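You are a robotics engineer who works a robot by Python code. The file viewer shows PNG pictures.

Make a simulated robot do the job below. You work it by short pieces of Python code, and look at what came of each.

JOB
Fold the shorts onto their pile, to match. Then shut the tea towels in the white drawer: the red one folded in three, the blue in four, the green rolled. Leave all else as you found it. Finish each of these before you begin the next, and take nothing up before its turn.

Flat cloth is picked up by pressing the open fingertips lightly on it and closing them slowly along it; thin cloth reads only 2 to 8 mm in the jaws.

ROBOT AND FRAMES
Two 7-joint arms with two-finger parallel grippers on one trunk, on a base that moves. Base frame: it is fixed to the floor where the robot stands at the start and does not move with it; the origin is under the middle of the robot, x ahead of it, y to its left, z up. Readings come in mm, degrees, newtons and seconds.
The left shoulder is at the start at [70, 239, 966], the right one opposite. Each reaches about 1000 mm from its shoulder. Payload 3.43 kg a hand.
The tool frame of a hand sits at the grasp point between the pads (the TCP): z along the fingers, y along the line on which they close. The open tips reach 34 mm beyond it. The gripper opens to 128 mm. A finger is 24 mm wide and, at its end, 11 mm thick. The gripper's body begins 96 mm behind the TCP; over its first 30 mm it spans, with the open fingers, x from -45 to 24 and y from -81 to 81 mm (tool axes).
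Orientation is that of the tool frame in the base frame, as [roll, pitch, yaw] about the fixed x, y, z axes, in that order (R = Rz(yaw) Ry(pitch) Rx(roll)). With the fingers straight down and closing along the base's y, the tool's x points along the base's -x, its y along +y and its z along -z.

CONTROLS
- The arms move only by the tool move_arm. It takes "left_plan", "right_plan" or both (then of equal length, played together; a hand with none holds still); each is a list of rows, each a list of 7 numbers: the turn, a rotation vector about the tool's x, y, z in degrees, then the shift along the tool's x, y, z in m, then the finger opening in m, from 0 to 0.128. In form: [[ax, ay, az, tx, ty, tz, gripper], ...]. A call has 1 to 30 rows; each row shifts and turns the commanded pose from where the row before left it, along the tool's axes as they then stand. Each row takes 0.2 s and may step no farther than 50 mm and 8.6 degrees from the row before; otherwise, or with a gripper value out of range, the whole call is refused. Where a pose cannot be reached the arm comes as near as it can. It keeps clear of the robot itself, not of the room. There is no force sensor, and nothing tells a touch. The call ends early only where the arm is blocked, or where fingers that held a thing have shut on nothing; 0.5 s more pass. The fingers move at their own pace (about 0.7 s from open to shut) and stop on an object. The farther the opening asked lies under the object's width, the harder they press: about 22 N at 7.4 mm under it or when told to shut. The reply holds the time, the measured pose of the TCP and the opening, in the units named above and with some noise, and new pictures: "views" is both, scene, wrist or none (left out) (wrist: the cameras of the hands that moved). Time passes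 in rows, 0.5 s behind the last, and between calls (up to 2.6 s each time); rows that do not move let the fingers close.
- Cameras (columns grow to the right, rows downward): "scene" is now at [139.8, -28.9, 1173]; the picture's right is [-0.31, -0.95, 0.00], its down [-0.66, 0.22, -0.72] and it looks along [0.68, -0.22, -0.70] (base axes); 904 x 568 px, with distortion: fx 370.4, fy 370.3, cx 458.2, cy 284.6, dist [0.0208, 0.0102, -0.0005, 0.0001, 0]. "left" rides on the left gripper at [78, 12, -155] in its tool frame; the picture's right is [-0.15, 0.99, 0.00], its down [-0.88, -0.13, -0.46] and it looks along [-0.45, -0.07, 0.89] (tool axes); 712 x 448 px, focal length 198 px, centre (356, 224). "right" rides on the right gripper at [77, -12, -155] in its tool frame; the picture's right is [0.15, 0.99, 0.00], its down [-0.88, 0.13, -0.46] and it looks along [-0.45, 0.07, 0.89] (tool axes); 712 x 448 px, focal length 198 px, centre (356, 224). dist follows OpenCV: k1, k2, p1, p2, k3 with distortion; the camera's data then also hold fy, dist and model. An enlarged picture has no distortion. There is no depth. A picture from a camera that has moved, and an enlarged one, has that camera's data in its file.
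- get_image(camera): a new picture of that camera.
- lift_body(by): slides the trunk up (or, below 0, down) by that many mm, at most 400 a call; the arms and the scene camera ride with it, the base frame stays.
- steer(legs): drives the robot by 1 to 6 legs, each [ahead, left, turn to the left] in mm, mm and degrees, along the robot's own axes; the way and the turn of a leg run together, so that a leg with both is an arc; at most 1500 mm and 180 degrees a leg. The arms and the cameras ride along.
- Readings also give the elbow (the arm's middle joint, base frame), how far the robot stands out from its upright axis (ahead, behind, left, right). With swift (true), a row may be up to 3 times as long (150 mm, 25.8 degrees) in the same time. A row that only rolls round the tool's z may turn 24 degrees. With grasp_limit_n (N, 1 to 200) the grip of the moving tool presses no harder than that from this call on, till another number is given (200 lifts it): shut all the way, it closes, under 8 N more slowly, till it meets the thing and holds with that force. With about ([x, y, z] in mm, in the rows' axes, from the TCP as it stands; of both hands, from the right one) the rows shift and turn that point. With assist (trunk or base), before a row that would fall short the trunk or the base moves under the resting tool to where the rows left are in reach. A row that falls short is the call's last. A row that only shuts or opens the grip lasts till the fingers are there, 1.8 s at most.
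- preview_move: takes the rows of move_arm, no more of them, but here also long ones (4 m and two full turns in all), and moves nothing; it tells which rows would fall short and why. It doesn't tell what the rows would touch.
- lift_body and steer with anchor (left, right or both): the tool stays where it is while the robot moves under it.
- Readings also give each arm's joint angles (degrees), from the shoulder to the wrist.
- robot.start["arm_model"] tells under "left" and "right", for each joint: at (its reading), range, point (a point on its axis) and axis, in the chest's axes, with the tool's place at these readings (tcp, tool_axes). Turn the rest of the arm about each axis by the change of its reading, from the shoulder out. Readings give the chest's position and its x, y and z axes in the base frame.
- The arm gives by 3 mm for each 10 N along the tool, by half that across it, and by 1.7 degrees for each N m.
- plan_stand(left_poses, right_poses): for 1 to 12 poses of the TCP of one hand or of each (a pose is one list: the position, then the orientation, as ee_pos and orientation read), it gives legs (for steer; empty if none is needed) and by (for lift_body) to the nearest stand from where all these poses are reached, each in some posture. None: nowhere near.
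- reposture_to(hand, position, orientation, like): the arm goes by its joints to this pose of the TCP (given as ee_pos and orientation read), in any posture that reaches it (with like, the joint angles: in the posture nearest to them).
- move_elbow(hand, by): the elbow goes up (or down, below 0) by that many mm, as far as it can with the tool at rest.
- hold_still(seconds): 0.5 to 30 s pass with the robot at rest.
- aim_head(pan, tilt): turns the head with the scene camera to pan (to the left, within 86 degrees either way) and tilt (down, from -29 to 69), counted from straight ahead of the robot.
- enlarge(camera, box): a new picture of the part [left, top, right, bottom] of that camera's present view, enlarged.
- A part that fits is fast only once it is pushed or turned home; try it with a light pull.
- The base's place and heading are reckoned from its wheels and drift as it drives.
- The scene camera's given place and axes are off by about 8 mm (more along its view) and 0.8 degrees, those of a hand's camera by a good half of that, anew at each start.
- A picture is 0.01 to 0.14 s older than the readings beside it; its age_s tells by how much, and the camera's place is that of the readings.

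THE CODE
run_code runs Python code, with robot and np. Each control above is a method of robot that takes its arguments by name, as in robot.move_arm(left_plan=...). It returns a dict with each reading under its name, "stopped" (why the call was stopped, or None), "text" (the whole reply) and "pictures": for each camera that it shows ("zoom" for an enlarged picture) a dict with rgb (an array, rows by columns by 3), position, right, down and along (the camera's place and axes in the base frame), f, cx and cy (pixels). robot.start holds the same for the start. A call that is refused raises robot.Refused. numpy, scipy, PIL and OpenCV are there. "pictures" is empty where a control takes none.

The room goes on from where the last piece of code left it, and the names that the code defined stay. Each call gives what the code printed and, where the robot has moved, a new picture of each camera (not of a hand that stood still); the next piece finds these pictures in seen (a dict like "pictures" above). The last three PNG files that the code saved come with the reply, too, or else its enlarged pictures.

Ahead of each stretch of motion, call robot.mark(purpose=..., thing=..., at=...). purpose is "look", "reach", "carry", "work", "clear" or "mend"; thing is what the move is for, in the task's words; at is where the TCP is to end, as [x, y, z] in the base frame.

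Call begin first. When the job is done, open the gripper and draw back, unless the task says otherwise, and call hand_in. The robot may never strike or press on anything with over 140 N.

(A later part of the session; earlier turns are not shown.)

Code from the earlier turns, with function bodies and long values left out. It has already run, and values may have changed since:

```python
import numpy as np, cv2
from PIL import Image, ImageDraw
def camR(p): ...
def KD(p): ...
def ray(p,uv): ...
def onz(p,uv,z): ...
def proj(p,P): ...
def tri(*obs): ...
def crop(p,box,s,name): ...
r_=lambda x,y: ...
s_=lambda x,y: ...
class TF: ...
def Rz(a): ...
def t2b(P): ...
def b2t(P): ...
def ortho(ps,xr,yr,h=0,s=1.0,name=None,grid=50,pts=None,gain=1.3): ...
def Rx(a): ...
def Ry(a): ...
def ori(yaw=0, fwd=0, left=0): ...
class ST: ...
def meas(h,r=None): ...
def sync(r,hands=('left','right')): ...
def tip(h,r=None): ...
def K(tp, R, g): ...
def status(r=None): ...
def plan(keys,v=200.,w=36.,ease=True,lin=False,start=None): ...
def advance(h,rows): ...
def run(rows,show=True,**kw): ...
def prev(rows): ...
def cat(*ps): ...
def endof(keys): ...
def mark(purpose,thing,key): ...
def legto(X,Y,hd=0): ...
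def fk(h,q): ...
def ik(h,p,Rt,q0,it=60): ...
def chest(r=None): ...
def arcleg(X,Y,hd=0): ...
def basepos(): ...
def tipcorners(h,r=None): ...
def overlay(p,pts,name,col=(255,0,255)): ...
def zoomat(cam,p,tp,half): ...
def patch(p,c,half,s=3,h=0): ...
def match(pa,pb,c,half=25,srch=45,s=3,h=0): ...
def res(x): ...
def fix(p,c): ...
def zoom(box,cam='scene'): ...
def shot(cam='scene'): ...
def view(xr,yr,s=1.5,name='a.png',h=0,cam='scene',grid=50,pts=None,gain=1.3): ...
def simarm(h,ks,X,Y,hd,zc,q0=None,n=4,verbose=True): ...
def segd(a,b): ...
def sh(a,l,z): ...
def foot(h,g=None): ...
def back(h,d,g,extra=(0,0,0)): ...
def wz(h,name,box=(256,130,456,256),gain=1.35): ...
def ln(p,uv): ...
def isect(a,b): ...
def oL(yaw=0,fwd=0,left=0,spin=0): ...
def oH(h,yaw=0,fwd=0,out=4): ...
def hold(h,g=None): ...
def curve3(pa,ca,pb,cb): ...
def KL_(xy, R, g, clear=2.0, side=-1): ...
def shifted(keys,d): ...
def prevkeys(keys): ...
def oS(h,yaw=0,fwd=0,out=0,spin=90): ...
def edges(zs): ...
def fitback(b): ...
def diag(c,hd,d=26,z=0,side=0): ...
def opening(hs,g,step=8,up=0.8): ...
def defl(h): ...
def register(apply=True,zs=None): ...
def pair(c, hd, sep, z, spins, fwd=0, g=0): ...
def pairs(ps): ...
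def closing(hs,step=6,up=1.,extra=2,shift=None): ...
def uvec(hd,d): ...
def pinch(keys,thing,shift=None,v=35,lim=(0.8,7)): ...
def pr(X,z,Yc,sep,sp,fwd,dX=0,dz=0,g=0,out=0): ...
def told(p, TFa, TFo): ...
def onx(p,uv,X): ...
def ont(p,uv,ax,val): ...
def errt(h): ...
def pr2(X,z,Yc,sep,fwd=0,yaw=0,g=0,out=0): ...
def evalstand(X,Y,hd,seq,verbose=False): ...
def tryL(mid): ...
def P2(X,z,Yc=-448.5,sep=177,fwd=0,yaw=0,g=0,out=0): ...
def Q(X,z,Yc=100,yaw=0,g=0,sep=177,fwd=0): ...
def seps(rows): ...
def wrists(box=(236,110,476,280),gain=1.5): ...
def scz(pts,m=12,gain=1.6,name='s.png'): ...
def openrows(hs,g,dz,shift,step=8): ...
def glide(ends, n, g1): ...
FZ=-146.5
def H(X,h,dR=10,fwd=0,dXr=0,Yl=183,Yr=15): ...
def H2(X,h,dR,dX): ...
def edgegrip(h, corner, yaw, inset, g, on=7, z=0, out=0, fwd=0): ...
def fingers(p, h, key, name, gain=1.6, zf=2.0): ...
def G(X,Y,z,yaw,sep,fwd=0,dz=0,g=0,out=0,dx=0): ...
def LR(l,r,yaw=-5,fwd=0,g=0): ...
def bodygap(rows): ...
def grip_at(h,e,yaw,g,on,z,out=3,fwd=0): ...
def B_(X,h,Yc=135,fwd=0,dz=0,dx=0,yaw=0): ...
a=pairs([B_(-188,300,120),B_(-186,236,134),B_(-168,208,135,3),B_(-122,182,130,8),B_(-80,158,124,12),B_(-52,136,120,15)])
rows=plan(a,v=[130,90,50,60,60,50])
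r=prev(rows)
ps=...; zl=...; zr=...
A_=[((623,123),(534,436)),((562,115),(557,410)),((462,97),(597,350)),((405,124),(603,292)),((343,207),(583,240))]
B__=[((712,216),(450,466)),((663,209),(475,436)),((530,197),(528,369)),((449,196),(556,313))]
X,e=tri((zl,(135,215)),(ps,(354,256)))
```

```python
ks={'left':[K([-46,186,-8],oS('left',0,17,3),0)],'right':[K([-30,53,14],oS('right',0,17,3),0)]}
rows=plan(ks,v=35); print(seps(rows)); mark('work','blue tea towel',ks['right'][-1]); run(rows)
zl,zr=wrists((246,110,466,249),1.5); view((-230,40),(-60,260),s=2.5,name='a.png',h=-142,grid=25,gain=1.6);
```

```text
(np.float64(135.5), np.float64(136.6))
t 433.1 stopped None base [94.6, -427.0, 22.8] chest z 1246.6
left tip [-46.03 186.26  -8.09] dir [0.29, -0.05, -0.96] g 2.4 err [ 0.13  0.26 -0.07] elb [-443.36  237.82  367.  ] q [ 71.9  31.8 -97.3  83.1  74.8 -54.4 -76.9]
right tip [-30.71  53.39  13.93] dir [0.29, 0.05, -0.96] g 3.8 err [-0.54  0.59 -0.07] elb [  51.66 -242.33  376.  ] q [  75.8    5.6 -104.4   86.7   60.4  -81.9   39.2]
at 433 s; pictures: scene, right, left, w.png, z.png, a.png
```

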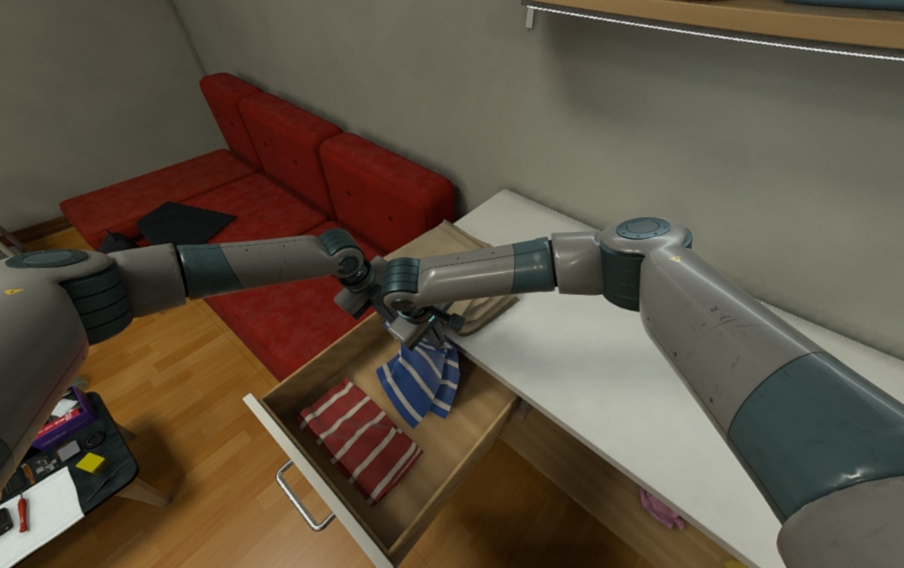

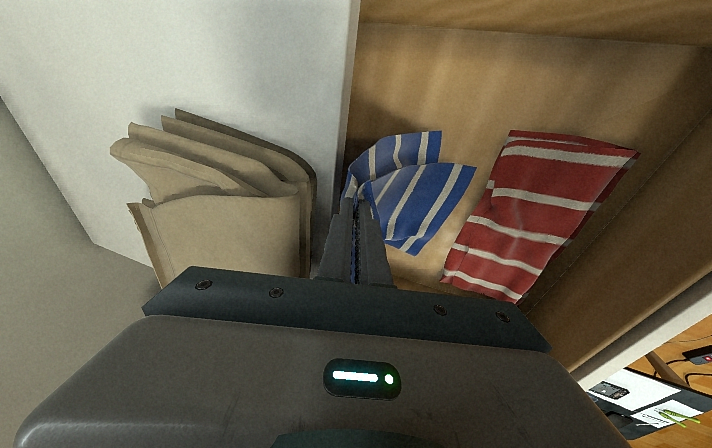

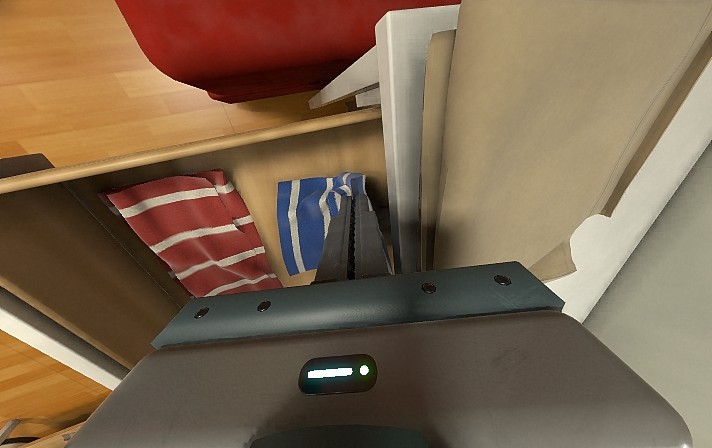

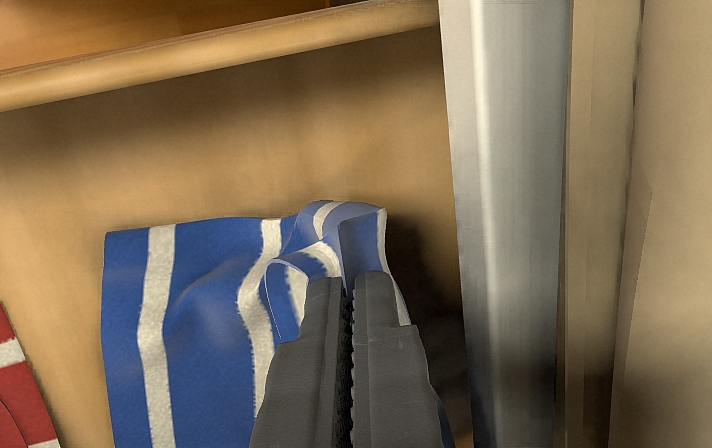

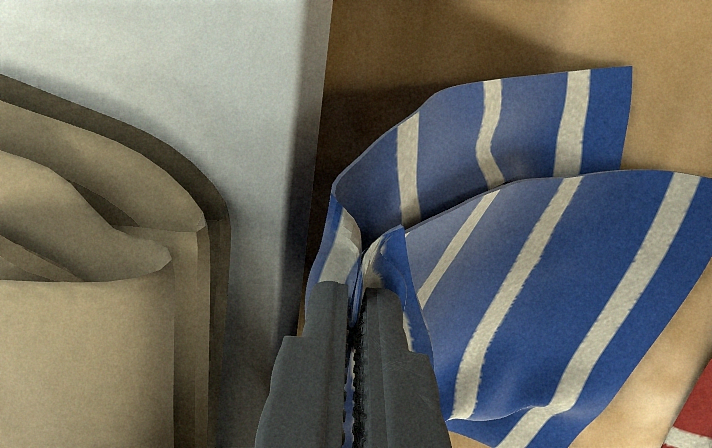

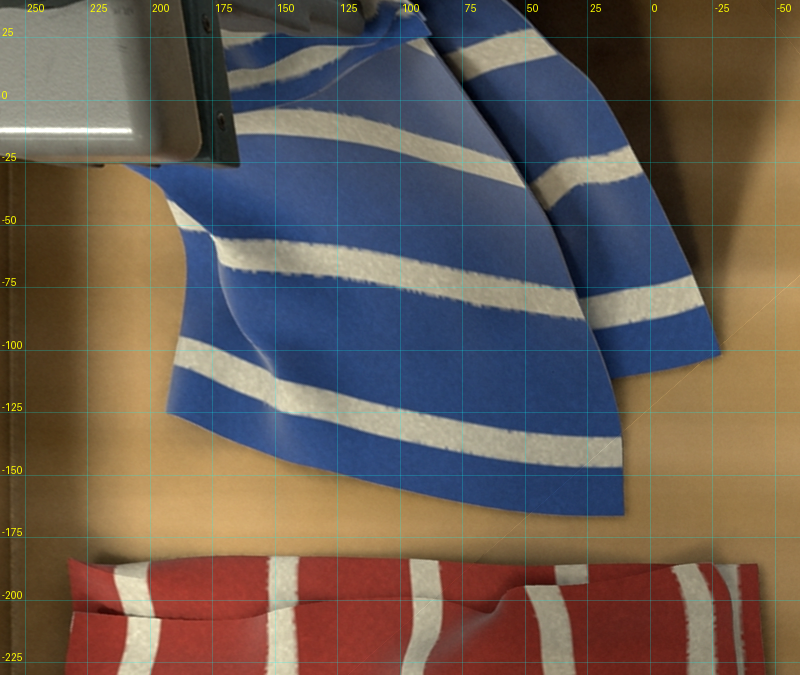

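```python
def C_(X,z,Yc,fwd,g=0,sep=137,out=12): return G(X,Yc,z,0,sep,fwd,g=g,out=out)
seq=[G(-40,-350,260,0,137,-5,out=3),G(-20,-350,175,0,137,0,out=3),G(265,-350,20,0,137,8,out=3),G(160,-350,100,0,137,0,out=3),G(80,-350,3,0,137,0,out=3),C_(-60,40,-350,30),C_(-30,0,-350,57),C_(0,150,-350,45)]
P=pairs(seq)
for st in ((-470,-400,10),(-500,-390,8)):
    print(st)
    sa=simarm('left',P['left'],*st,1248,q0=[95,42,-92,110,100,-90,-40]); sb=simarm('right',P['right'],*st,1248,q0=[92,10,-85,110,92,-95,30]); print([round(segd(x,y)) for x,y in zip(sa,sb)])
```

```text
(-470, -400, 10)
left tip [ -40. -282.  260.] err 0 q [ 97.  25. -92. 120. 101. -86.  -5.] elb [-78.  65. 536.] wr [ -17. -267.  529.]
left tip [ -20. -282.  175.] err 0 q [ 90.  24. -98. 120.  86. -80.  -4.] elb [-75.  64. 486.] wr [ -20. -267.  445.]
left tip [ 265. -281.   20.] err 0 q [ 76.   4. -99.  54.  82. -66. -48.] elb [-37. -80. 384.] wr [ 227. -267.  287.]
left tip [ 160. -282.  100.] err 0 q [ 83.  14. -98.  80.  87. -77. -33.] elb [-46.  -7. 435.] wr [ 160. -267.  370.]
left tip [  80. -282.    3.] err 0 q [  76.   18. -104.   92.   76.  -70.  -22.] elb [-67.  17. 380.] wr [  80. -267.  273.]
left tip [ -60. -282.   40.] err 0 q [  66.   32. -112.  138.   18.  -79.   14.] elb [-144.  104.  326.] wr [-192. -225.  269.]
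left tip [ -30. -282.    0.] err 0 q [  52.   31. -121.  128.  -27.  -83.   18.] elb [-194.   93.  243.] wr [-252. -225.  144.]
left tip [  -0. -282.  150.] err 11 q [ 66.  33. -99. 142.  16. -87.   5.] elb [-142.  108.  335.] wr [-175. -229.  334.]
right tip [ -40. -418.  260.] err 0 q [ 88.  33. -81. 129.  98. -93.  16.] elb [  43. -763.  484.] wr [ -16. -433.  529.]
right tip [ -20. -419.  175.] err 0 q [ 81.  34. -88. 129.  82. -90.  15.] elb [  38. -766.  433.] wr [ -20. -433.  445.]
right tip [ 265. -418.   20.] err 0 q [ 72.  25. -91.  74.  71. -71. -28.] elb [  40. -703.  367.] wr [ 228. -433.  287.]
right tip [ 160. -418.  100.] err 0 q [ 77.  31. -89.  95.  79. -83. -16.] elb [  39. -747.  403.] wr [ 160. -433.  370.]
right tip [  80. -418.    3.] err 0 q [ 68.  32. -94. 104.  68. -77.  -6.] elb [  18. -757.  345.] wr [  80. -433.  273.]
right tip [ -60. -419.   40.] err 5 q [  57.   31. -108.  142.   14.  -98.   29.] elb [ -17. -761.  278.] wr [-189. -471.  266.]
right tip [ -30. -418.    0.] err 0 q [  49.   26. -124.  130.  -24. -107.   30.] elb [ -48. -734.  220.] wr [-251. -475.  144.]
right tip [  -0. -418.  150.] err 40 q [  76.   22. -114.  142.   22. -109.   38.] elb [  47. -687.  381.] wr [-166. -430.  325.]
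[159, 159, 159, 159, 159, 223, 226, 185]
(-500, -390, 8)
left tip [ -40. -282.  260.] err 0 q [ 96.  25. -92. 116. 101. -86.  -8.] elb [-93.  62. 535.] wr [ -17. -267.  529.]
left tip [ -20. -282.  175.] err 0 q [ 90.  25. -97. 116.  87. -80.  -6.] elb [-90.  61. 486.] wr [ -20. -267.  445.]
left tip [ 265. -281.   20.] err 0 q [ 76.   2. -98.  44.  84. -66. -54.] elb [ -54. -105.  381.] wr [ 227. -267.  287.]
left tip [ 160. -282.  100.] err 0 q [ 83.  13. -98.  74.  88. -77. -36.] elb [-60. -19. 434.] wr [ 160. -267.  370.]
left tip [  80. -282.    3.] err 0 q [  76.   17. -103.   87.   78.  -70.  -25.] elb [-82.  10. 380.] wr [  80. -267.  273.]
left tip [ -60. -282.   40.] err 0 q [  67.   32. -111.  135.   21.  -77.   14.] elb [-153.  104.  334.] wr [-192. -225.  269.]
left tip [ -30. -282.    0.] err 0 q [  53.   31. -119.  125.  -24.  -81.   18.] elb [-200.   92.  250.] wr [-252. -225.  144.]
left tip [  -0. -282.  150.] err 0 q [  73.   32. -105.  141.   16.  -85.   12.] elb [-139.  107.  374.] wr [-187. -225.  337.]
right tip [ -40. -418.  260.] err 0 q [ 88.  33. -81. 123.  98. -94.   9.] elb [   1. -767.  484.] wr [ -16. -433.  529.]
right tip [ -20. -419.  175.] err 0 q [ 81.  33. -87. 124.  82. -89.   8.] elb [  -4. -770.  435.] wr [ -20. -433.  445.]
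right tip [ 265. -418.   20.] err 0 q [ 72.  20. -90.  64.  73. -70. -36.] elb [   6. -675.  367.] wr [ 227. -433.  287.]
right tip [ 160. -418.  100.] err 0 q [ 77.  27. -88.  87.  80. -82. -22.] elb [   4. -731.  404.] wr [ 160. -433.  370.]
right tip [  80. -418.    3.] err 0 q [ 68.  29. -93.  97.  70. -76. -12.] elb [ -18. -748.  347.] wr [  80. -433.  273.]
right tip [ -60. -419.   40.] err 0 q [  58.   34. -104.  140.   16.  -92.   23.] elb [ -63. -787.  287.] wr [-192. -475.  269.]
right tip [ -30. -418.    0.] err 0 q [  49.   30. -118.  128.  -24.  -99.   24.] elb [ -98. -765.  225.] wr [-251. -475.  144.]
right tip [  -0. -418.  150.] err 21 q [  72.   30. -106.  142.   18. -101.   25.] elb [ -14. -754.  364.] wr [-171. -456.  332.]
[159, 159, 160, 159, 159, 226, 226, 211]
at 433 s; pictures: none, as the robot has not moved
```

```python
ks=pairs([G(-75,110,110,0,137,8,out=3),G(-135,20,280,25,137,0,out=3)])
rows=plan(ks,v=140,w=30); r=prev(rows); print(seps(rows),bodygap(rows))
if 'every row' in r['text']:
    mark('mend','blue tea towel',G(80,-350,3,0,137)[0]); run(rows,show=False)
    r=robot.steer(legs=[[float(x) for x in arcleg(-515,-390,6)]]); sync(r); status(); 
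    zs=register(True); bp=basepos(); print(bp)
    zl,zr=wrists((276,110,436,230),1.5); ps=scz([[-60,-420,40],[-60,-150,40],[40,-420,310],[40,-150,310]])
```

```text
13 rows: every row is in reach
(np.float64(134.4), np.float64(137.7)) 26.0
t 439.1 stopped None base [43.5, -427.0, -13.0] chest z 1244.7
left tip [   0.4  -200.94  279.74] dir [-0.01, -0.05, -1.0] g 2.4 err [0. 0. 0.] elb [-142.21  119.51  544.  ] q [ 99.2  36.7 -91.6 113.9  99.3 -88.  -29.1]
right tip [ -25.55 -335.25  280.25] dir [0.01, 0.05, -1.0] g 3.8 err [0. 0. 0.] elb [  -1.89 -684.12  517.  ] q [ 93.6  18.6 -83.7 113.3  94.6 -92.8  21.5]
back slope -0.0086 X0 588.3 n 38 span 1425 dy [9.03]
back slope -0.0010 X0 590.1 n 36 span 1425 dy [-0.18]
(array([-522.46, -391.45]), np.float64(5.3634892602706365))
at 439 s; pictures: scene, right, left, w.png, z.png, s.png
```

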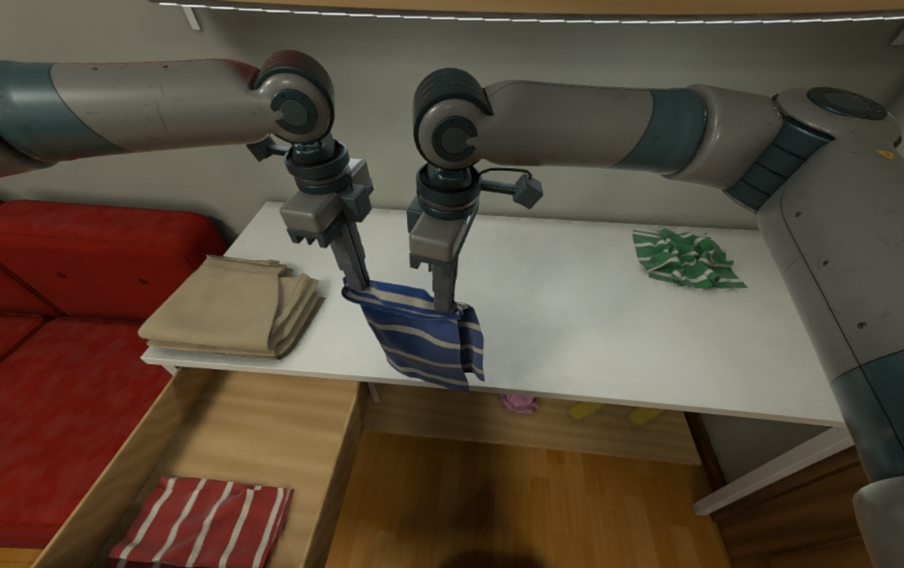

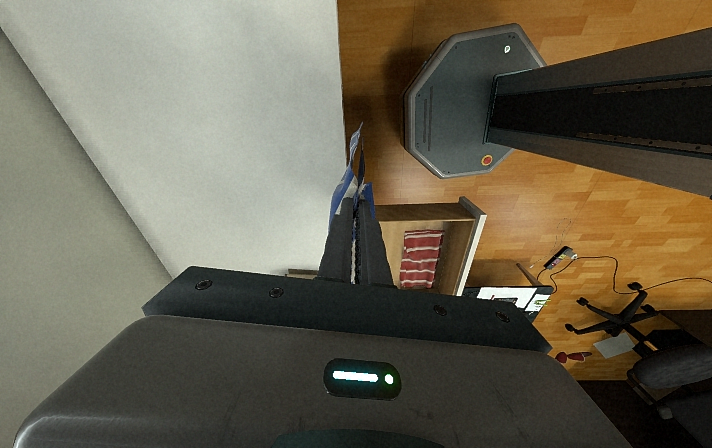

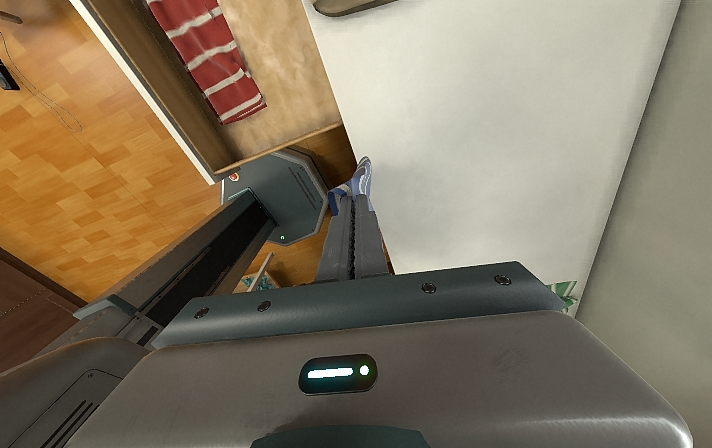

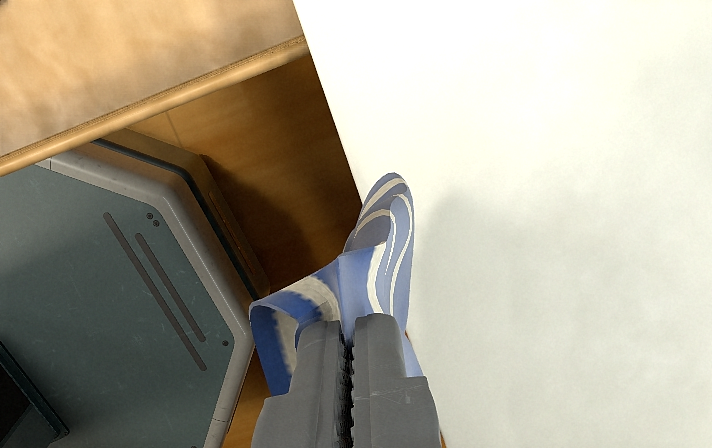

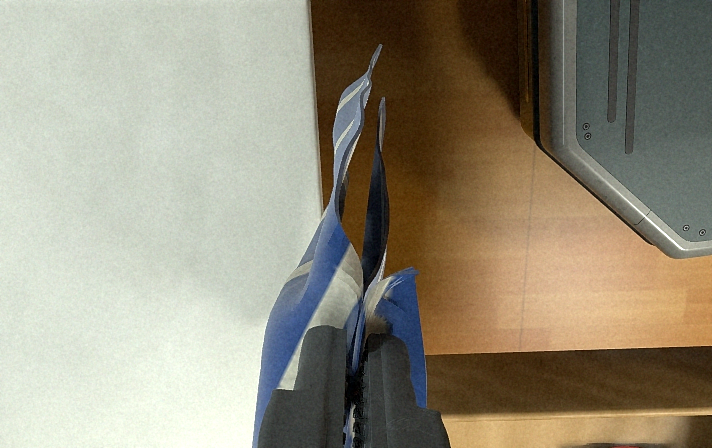

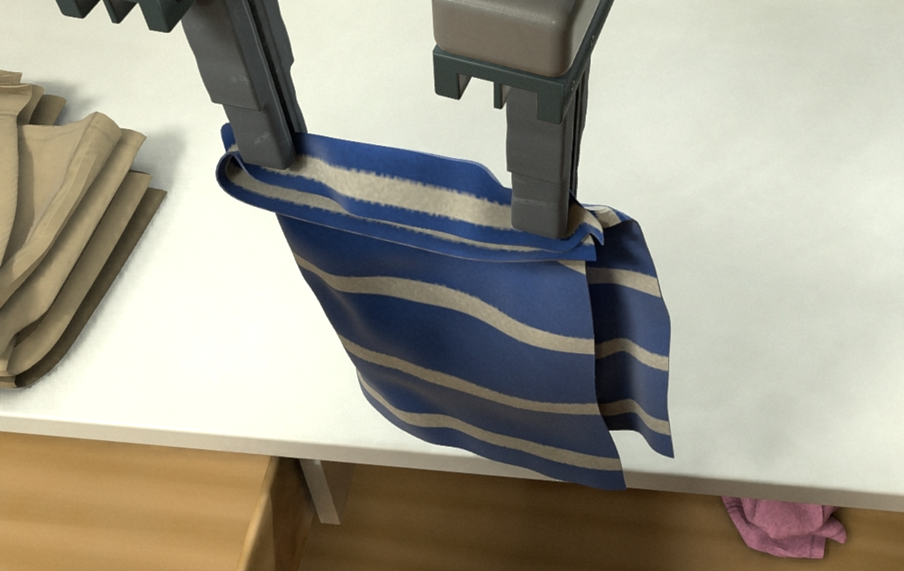

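```python
Yc=-335
a=pairs([G(-42,-310,262,-4,137,-3,out=3),G(-45,Yc+8,175,0,137,-3,out=3),G(20,Yc,158,0,137,0,out=3),G(110,Yc,112,0,137,4,out=3),G(195,Yc,50,0,137,10,out=3),G(268,Yc,24,0,137,15,out=3)])
rows=plan(a,v=[90,100,70,80,80,70]); r=prev(rows); print(seps(rows))
if 'every row' in r['text']:
    mark('mend','blue tea towel',a['left'][-1]); run(rows)
    zl,zr=wrists((226,110,486,274),1.5); view((-20,320),(-520,-180),s=2.5,name='a.png',h=5,grid=25,gain=1.5)
```

```text
32 rows: every row is in reach
(np.float64(136.7), np.float64(137.0))
t 447.8 stopped None base [43.4, -427.0, -13.0] chest z 1245.7
left tip [ 268.28 -265.49   23.61] dir [0.26, -0.05, -0.96] g 2.4 err [ 0.51  0.79 -0.4 ] elb [-66.52 -58.87 386.  ] q [ 76.8  10.8 -98.8  57.1  75.6 -60.6 -44.3]
right tip [ 268.41 -402.98   23.92] dir [0.26, 0.05, -0.96] g 3.8 err [ 0.49  0.29 -0.1 ] elb [ -18.58 -669.88  370.  ] q [ 73.9  15.8 -92.6  64.2  67.  -66.1 -31.2]
at 448 s; pictures: scene, right, left, w.png, z.png, a.png
```

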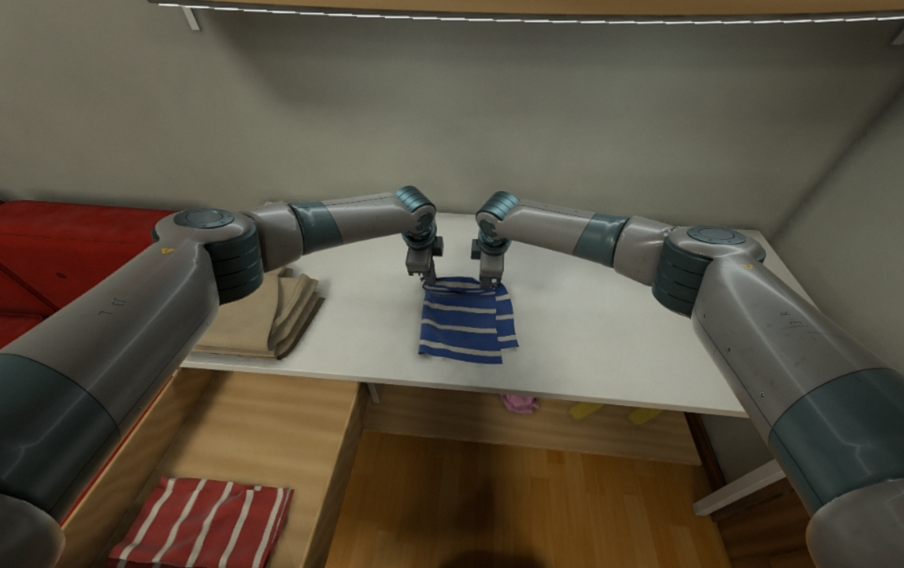

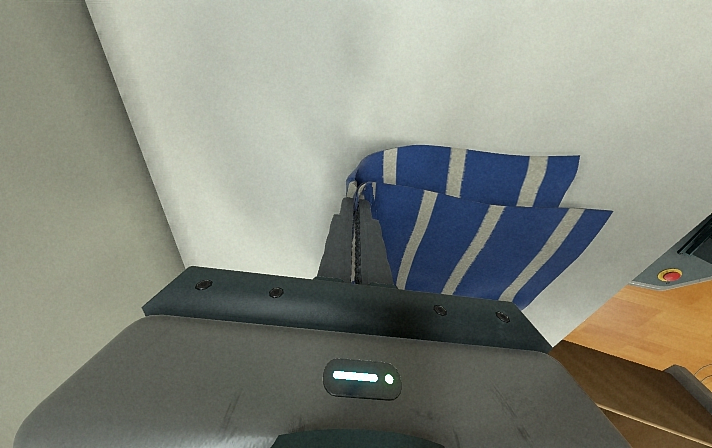

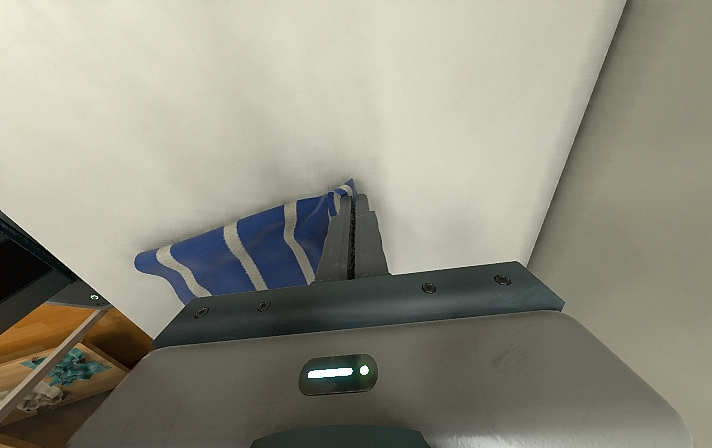

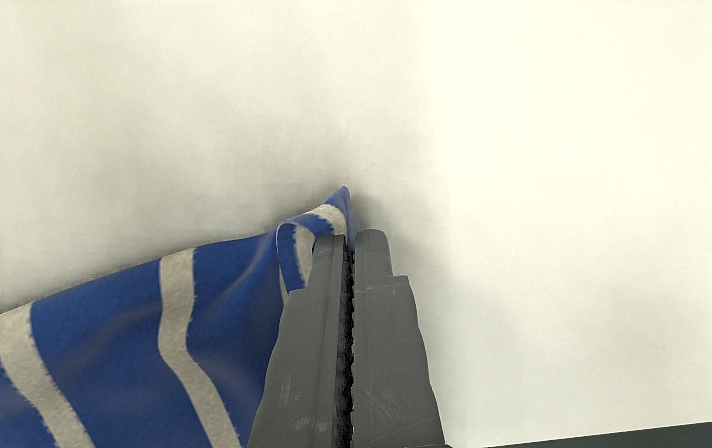

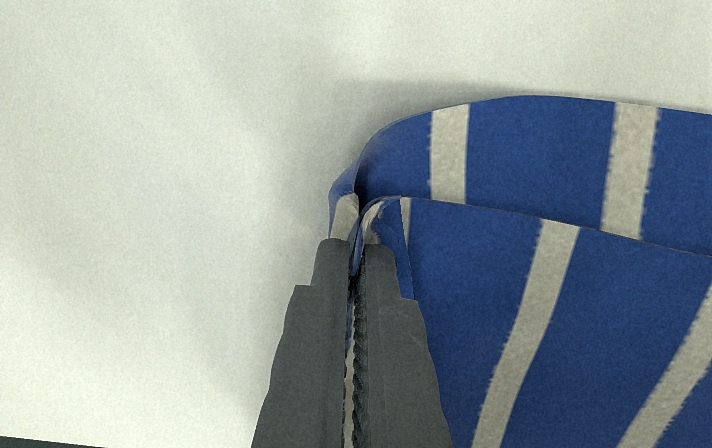

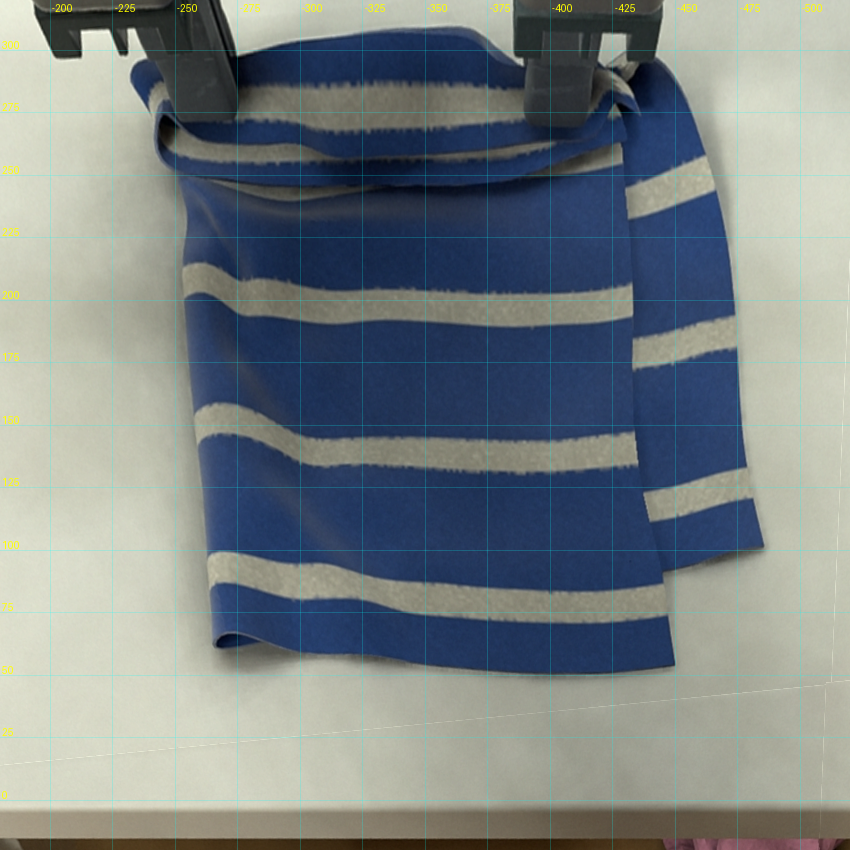

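```python
a=pairs([G(280,Yc,110,0,137,25,out=3),G(300,Yc,245,0,137,35,out=3)])
b=pairs([G(292,Yc,215,0,137,32,out=3),G(245,Yc,192,0,137,25,out=3),G(175,Yc,140,0,137,14,out=3),G(112,Yc,72,0,137,4,out=3),G(78,Yc,20,0,137,0,out=3)])
rows=cat(plan(a,v=110),plan(b,v=[60,70,85,85,65],start=endof(a))); r=prev(rows); print(seps(rows))
sa=simarm('left',a['left']+b['left'],*bp[0],bp[1],1246)
if 'every row' in r['text']:
    mark('mend','blue tea towel',b['left'][-1]); run(rows)
    zl,zr=wrists((226,110,486,274),1.5); view((-20,340),(-520,-180),s=2.5,name='a.png',h=5,grid=25,gain=1.5)
```

```text
33 rows: every row is in reach
(np.float64(137.0), np.float64(137.0))
left tip [ 280. -266.  110.] err 0 q [ 83.  16. -99.  70.  68. -60. -34.] elb [-71. -24. 431.] wr [ 166. -252.  354.]
left tip [ 300. -266.  245.] err 0 q [ 92.  19. -97.  79.  64. -63. -28.] elb [-76.   1. 499.] wr [ 145. -252.  466.]
left tip [ 292. -267.  215.] err 0 q [ 90.  19. -98.  78.  65. -63. -29.] elb [-74.  -2. 486.] wr [ 149. -252.  444.]
left tip [ 245. -267.  192.] err 0 q [ 90.  20. -98.  82.  70. -67. -28.] elb [-78.   9. 482.] wr [ 131. -252.  436.]
left tip [ 175. -267.  140.] err 0 q [ 87.  22. -99.  87.  76. -71. -27.] elb [-83.  19. 461.] wr [ 110. -252.  402.]
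left tip [ 112. -267.   72.] err 0 q [  82.   22. -100.   88.   80.  -72.  -27.] elb [-88.  21. 424.] wr [  93. -252.  341.]
left tip [  78. -267.   20.] err 0 q [  77.   22. -102.   88.   80.  -70.  -27.] elb [-94.  20. 394.] wr [  78. -252.  290.]
t 455.8 stopped None base [43.4, -427.0, -13.0] chest z 1244.7
left tip [  78.09 -265.34   19.74] dir [-0.0, -0.05, -1.0] g 2.4 err [ 0.49  1.   -0.25] elb [-89.82  24.01 400.  ] q [  78.8   22.3 -103.5   89.9   80.2  -69.7  -25.4]
right tip [  78.63 -402.98   20.05] dir [0.0, 0.06, -1.0] g 3.8 err [0.67 0.2  0.05] elb [ -30.68 -731.85  366.  ] q [ 72.9  24.2 -95.1  93.4  73.9 -75.9 -13.3]
at 456 s; pictures: scene, right, left, w.png, z.png, a.png
```

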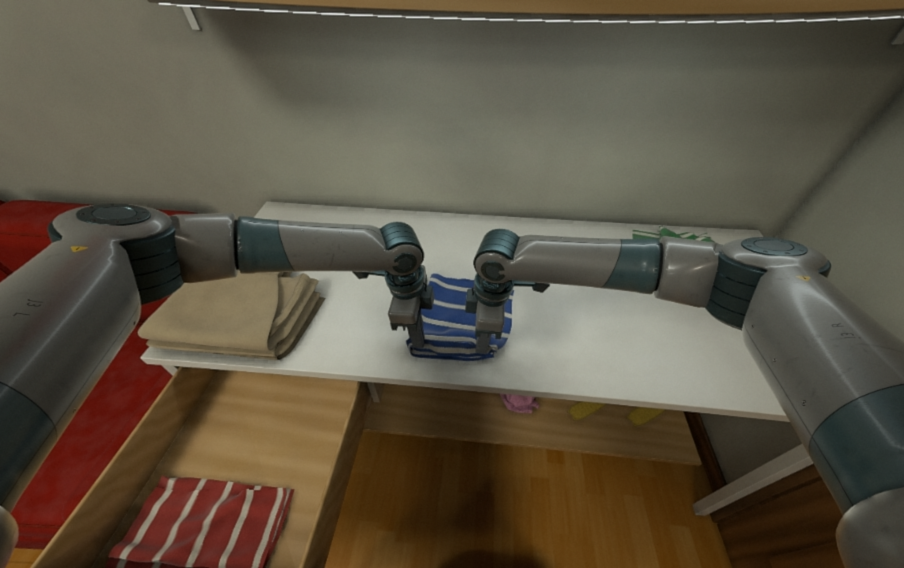

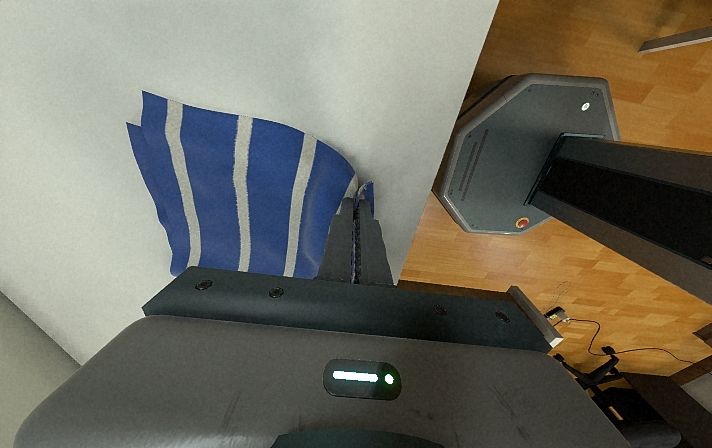

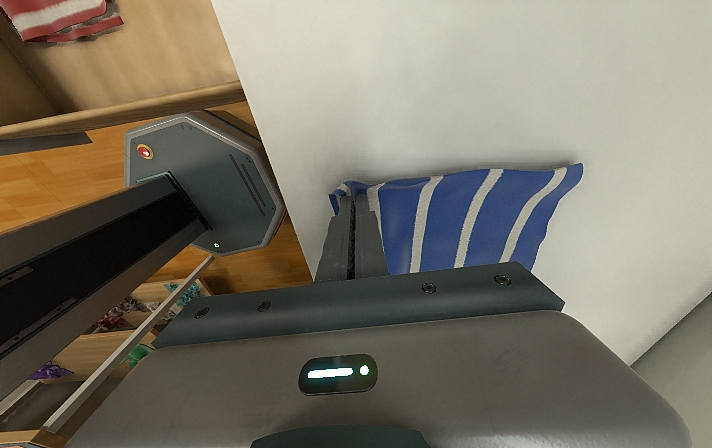

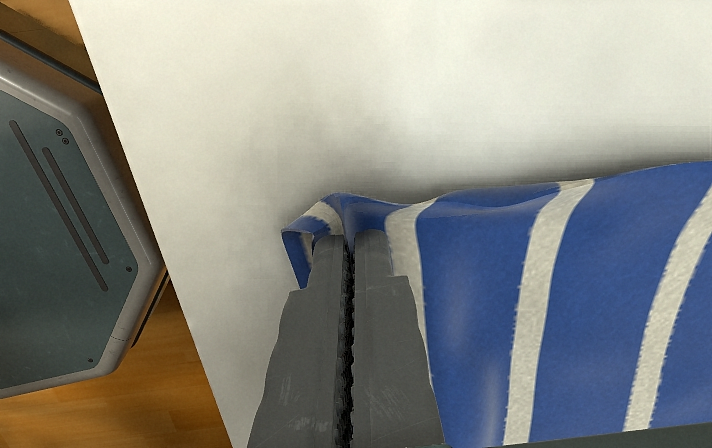

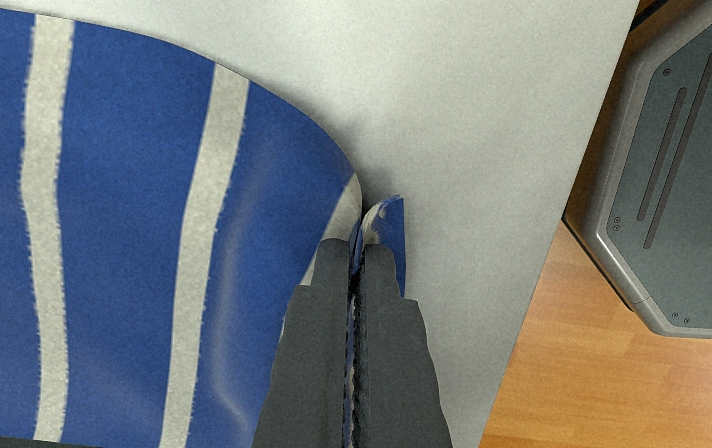

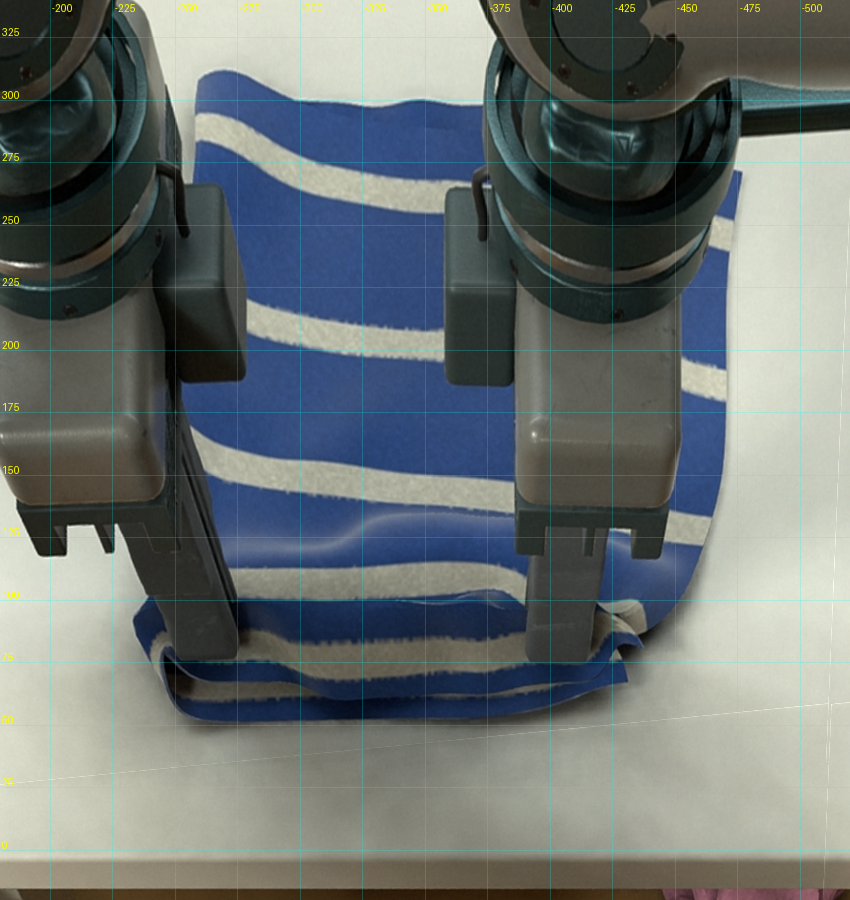

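```python
a=pairs([G(76,Yc,1.0,0,137,-0.5,out=3)])
mark('mend','blue tea towel',a['left'][-1]); run(plan(a,v=25),show=False); print(defl('left'),defl('right'))
ST.g['left']=ST.g['right']=8
e=G(53,Yc,0.5,0,137,-1.0,out=3)
run(glide({'left':e[0],'right':e[1]},7,52.),show=False); print(defl('left'),defl('right'))
zl,zr=wrists((246,120,466,259),1.6); view((-20,340),(-520,-180),s=2.5,name='a.png',h=5,grid=25,gain=1.5);
```

```text
3.3478886599366433 4.747888659936734
3.65176708625836 4.751767086258383
at 459 s; pictures: scene, right, left, w.png, z.png, a.png
```

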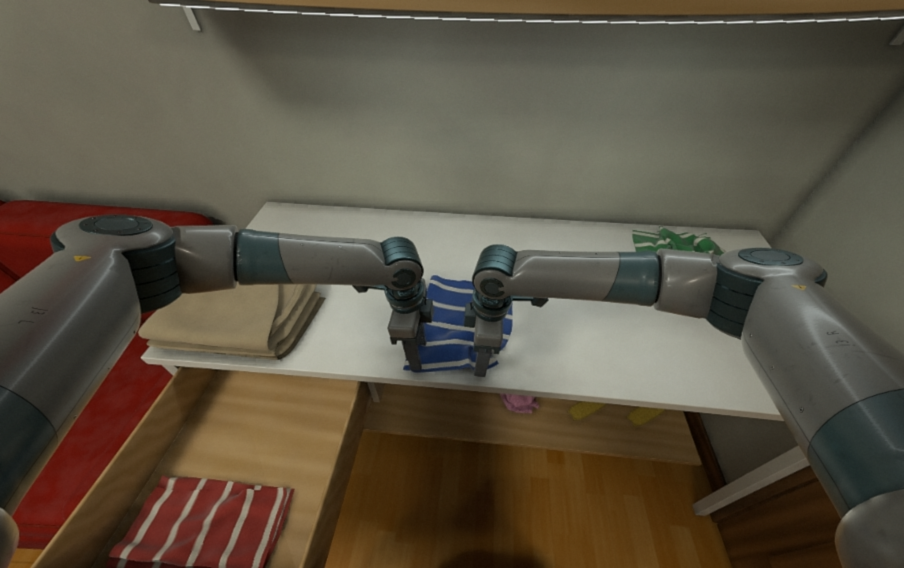

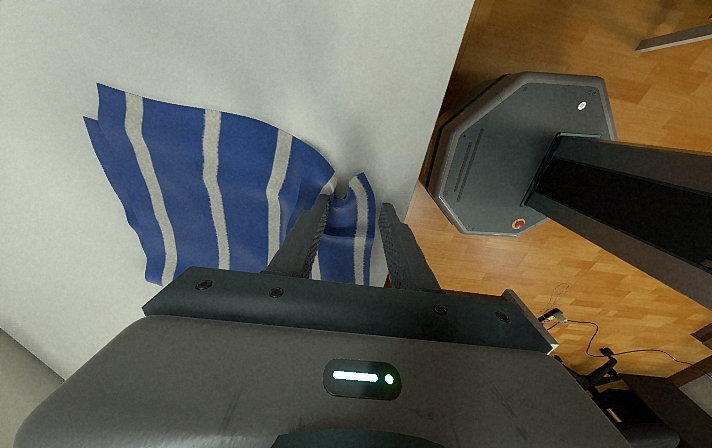

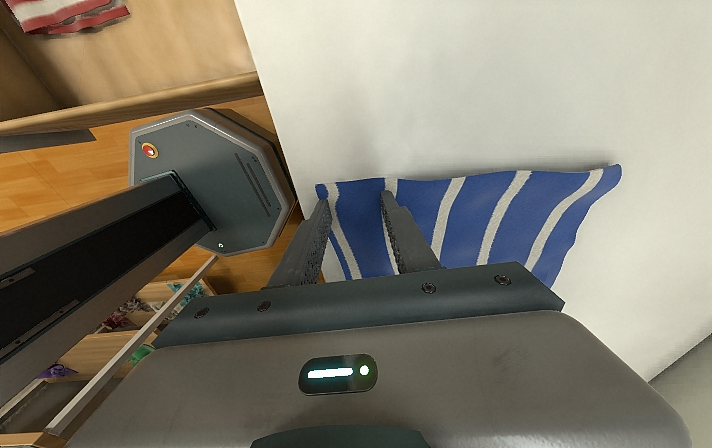

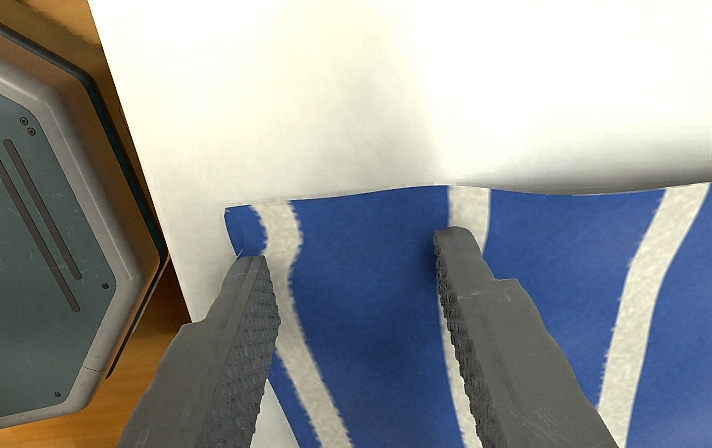

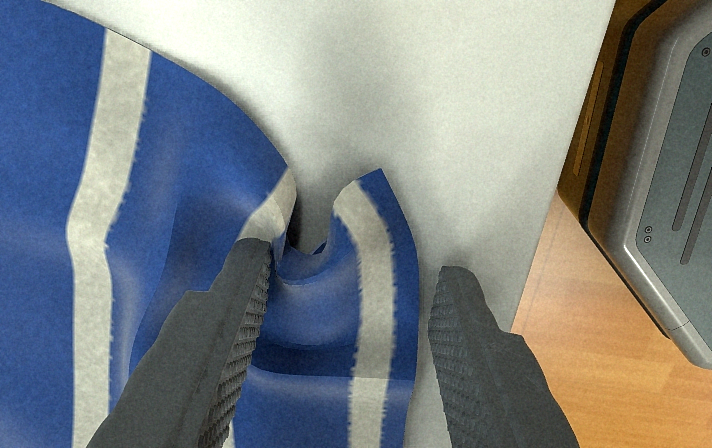

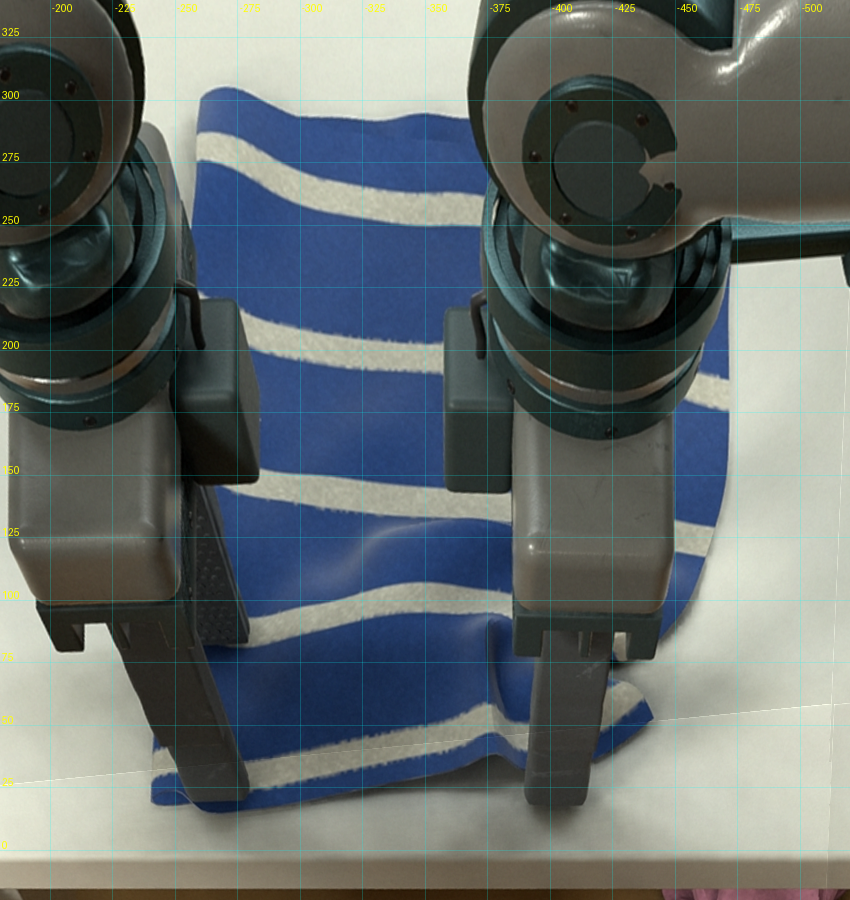

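```python
import inspect
status()
```

```text
t 458.9 stopped None base [43.5, -427.0, -13.0] chest z 1244.7
left tip [  56.26 -266.8     4.15] dir [-0.01, -0.05, -1.0] g 51.4 err [ 2.76 -1.29  3.65] elb [-94.24  27.81 388.  ] q [  77.    22.9 -104.    92.4   78.2  -69.4  -23. ]
right tip [  55.84 -402.41    5.25] dir [-0.0, 0.05, -1.0] g 52.1 err [2.54 0.31 4.75] elb [ -36.06 -734.69  353.  ] q [ 71.1  24.5 -95.7  96.1  71.6 -75.7 -10.6]
at 459 s; pictures: none, as the robot has not moved
```

```python
p=shot('scene'); Image.fromarray(p['rgb']).save('a.png')
zl,zr=wrists((156,60,556,340))
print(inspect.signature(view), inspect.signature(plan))
```

```text
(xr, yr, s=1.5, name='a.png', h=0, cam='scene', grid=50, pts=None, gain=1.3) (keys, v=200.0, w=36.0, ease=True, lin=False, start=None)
at 459 s; pictures: a.png, w.png, z.png
```

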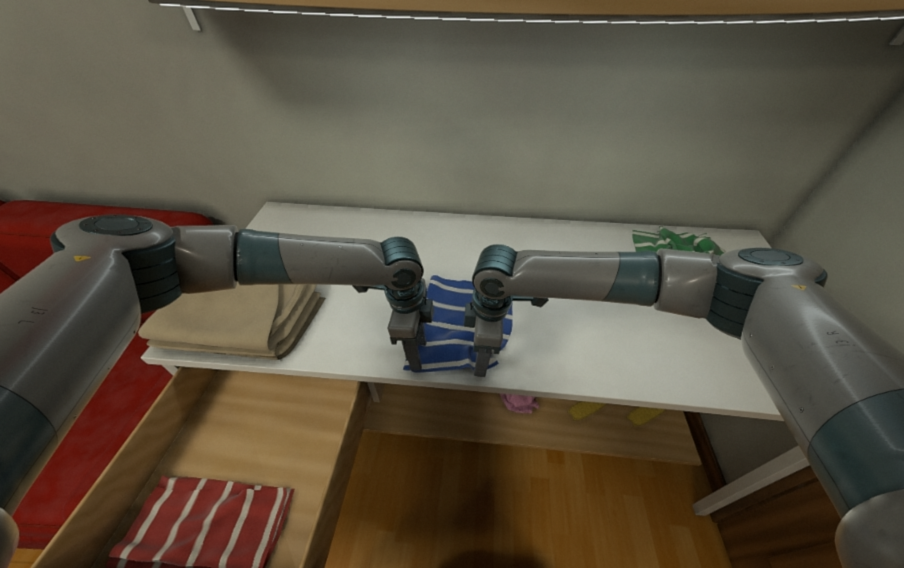

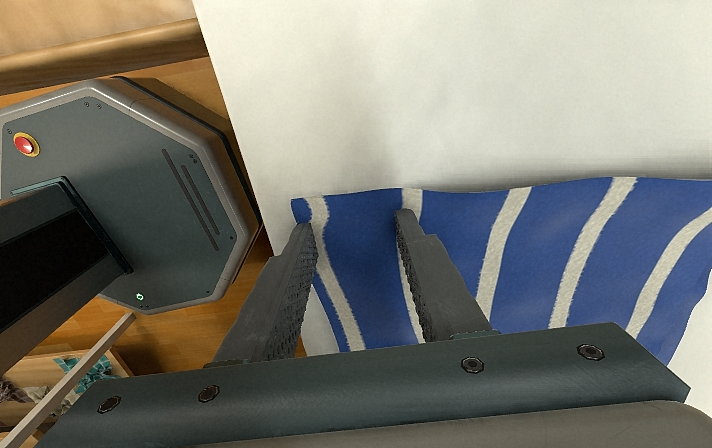

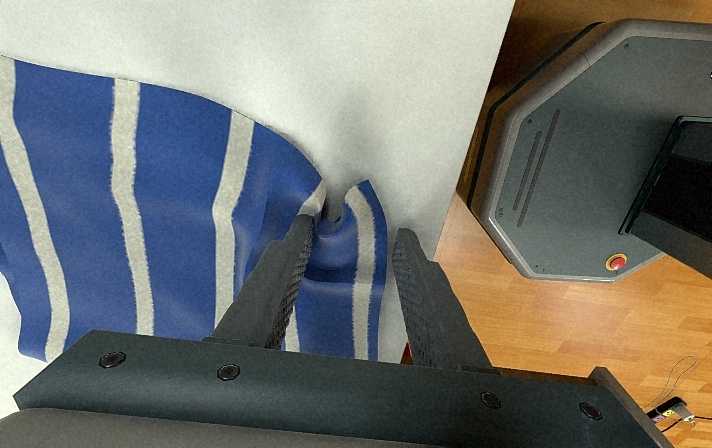

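```python
kl=K([40,-225,90],oS('left',0,0,3),52); kr=K([55,-415,45],oS('right',0,0,3),46)
mark('clear','blue tea towel',kr)
rows=plan({'left':[K([53,-266,25],oS('left',0,-1,3),52),kl],'right':[K([53,-403,25],oS('right',0,-1,3),52),kr]})
print(prev(rows)); r=run(rows)
zl,zr=wrists((156,60,556,340))
view((-20,340),(-520,-200),s=2.5,name='a.png',h=2,gain=1.6)
```

```text
4 rows: every row is in reach
{'stopped': None, 'text': 'every row is in reach', 'every row is in reach': '', 'pictures': {}}
t 460.3 stopped None base [43.4, -427.0, -13.0] chest z 1244.8
left tip [  40.41 -224.27   90.35] dir [-0.0, -0.05, -1.0] g 52.1 err [0.68 0.54 0.35] elb [-113.46   82.54  443.  ] q [  84.3   31.  -101.6  103.7   82.6  -74.3  -21.7]
right tip [  55.92 -414.65   45.55] dir [-0.0, 0.05, -1.0] g 46.2 err [ 1.03 -0.03  0.55] elb [ -34.5  -752.08  376.  ] q [ 74.   27.  -93.9 100.3  74.2 -78.7  -9.9]
at 460 s; pictures: scene, right, left, w.png, z.png, a.png
```

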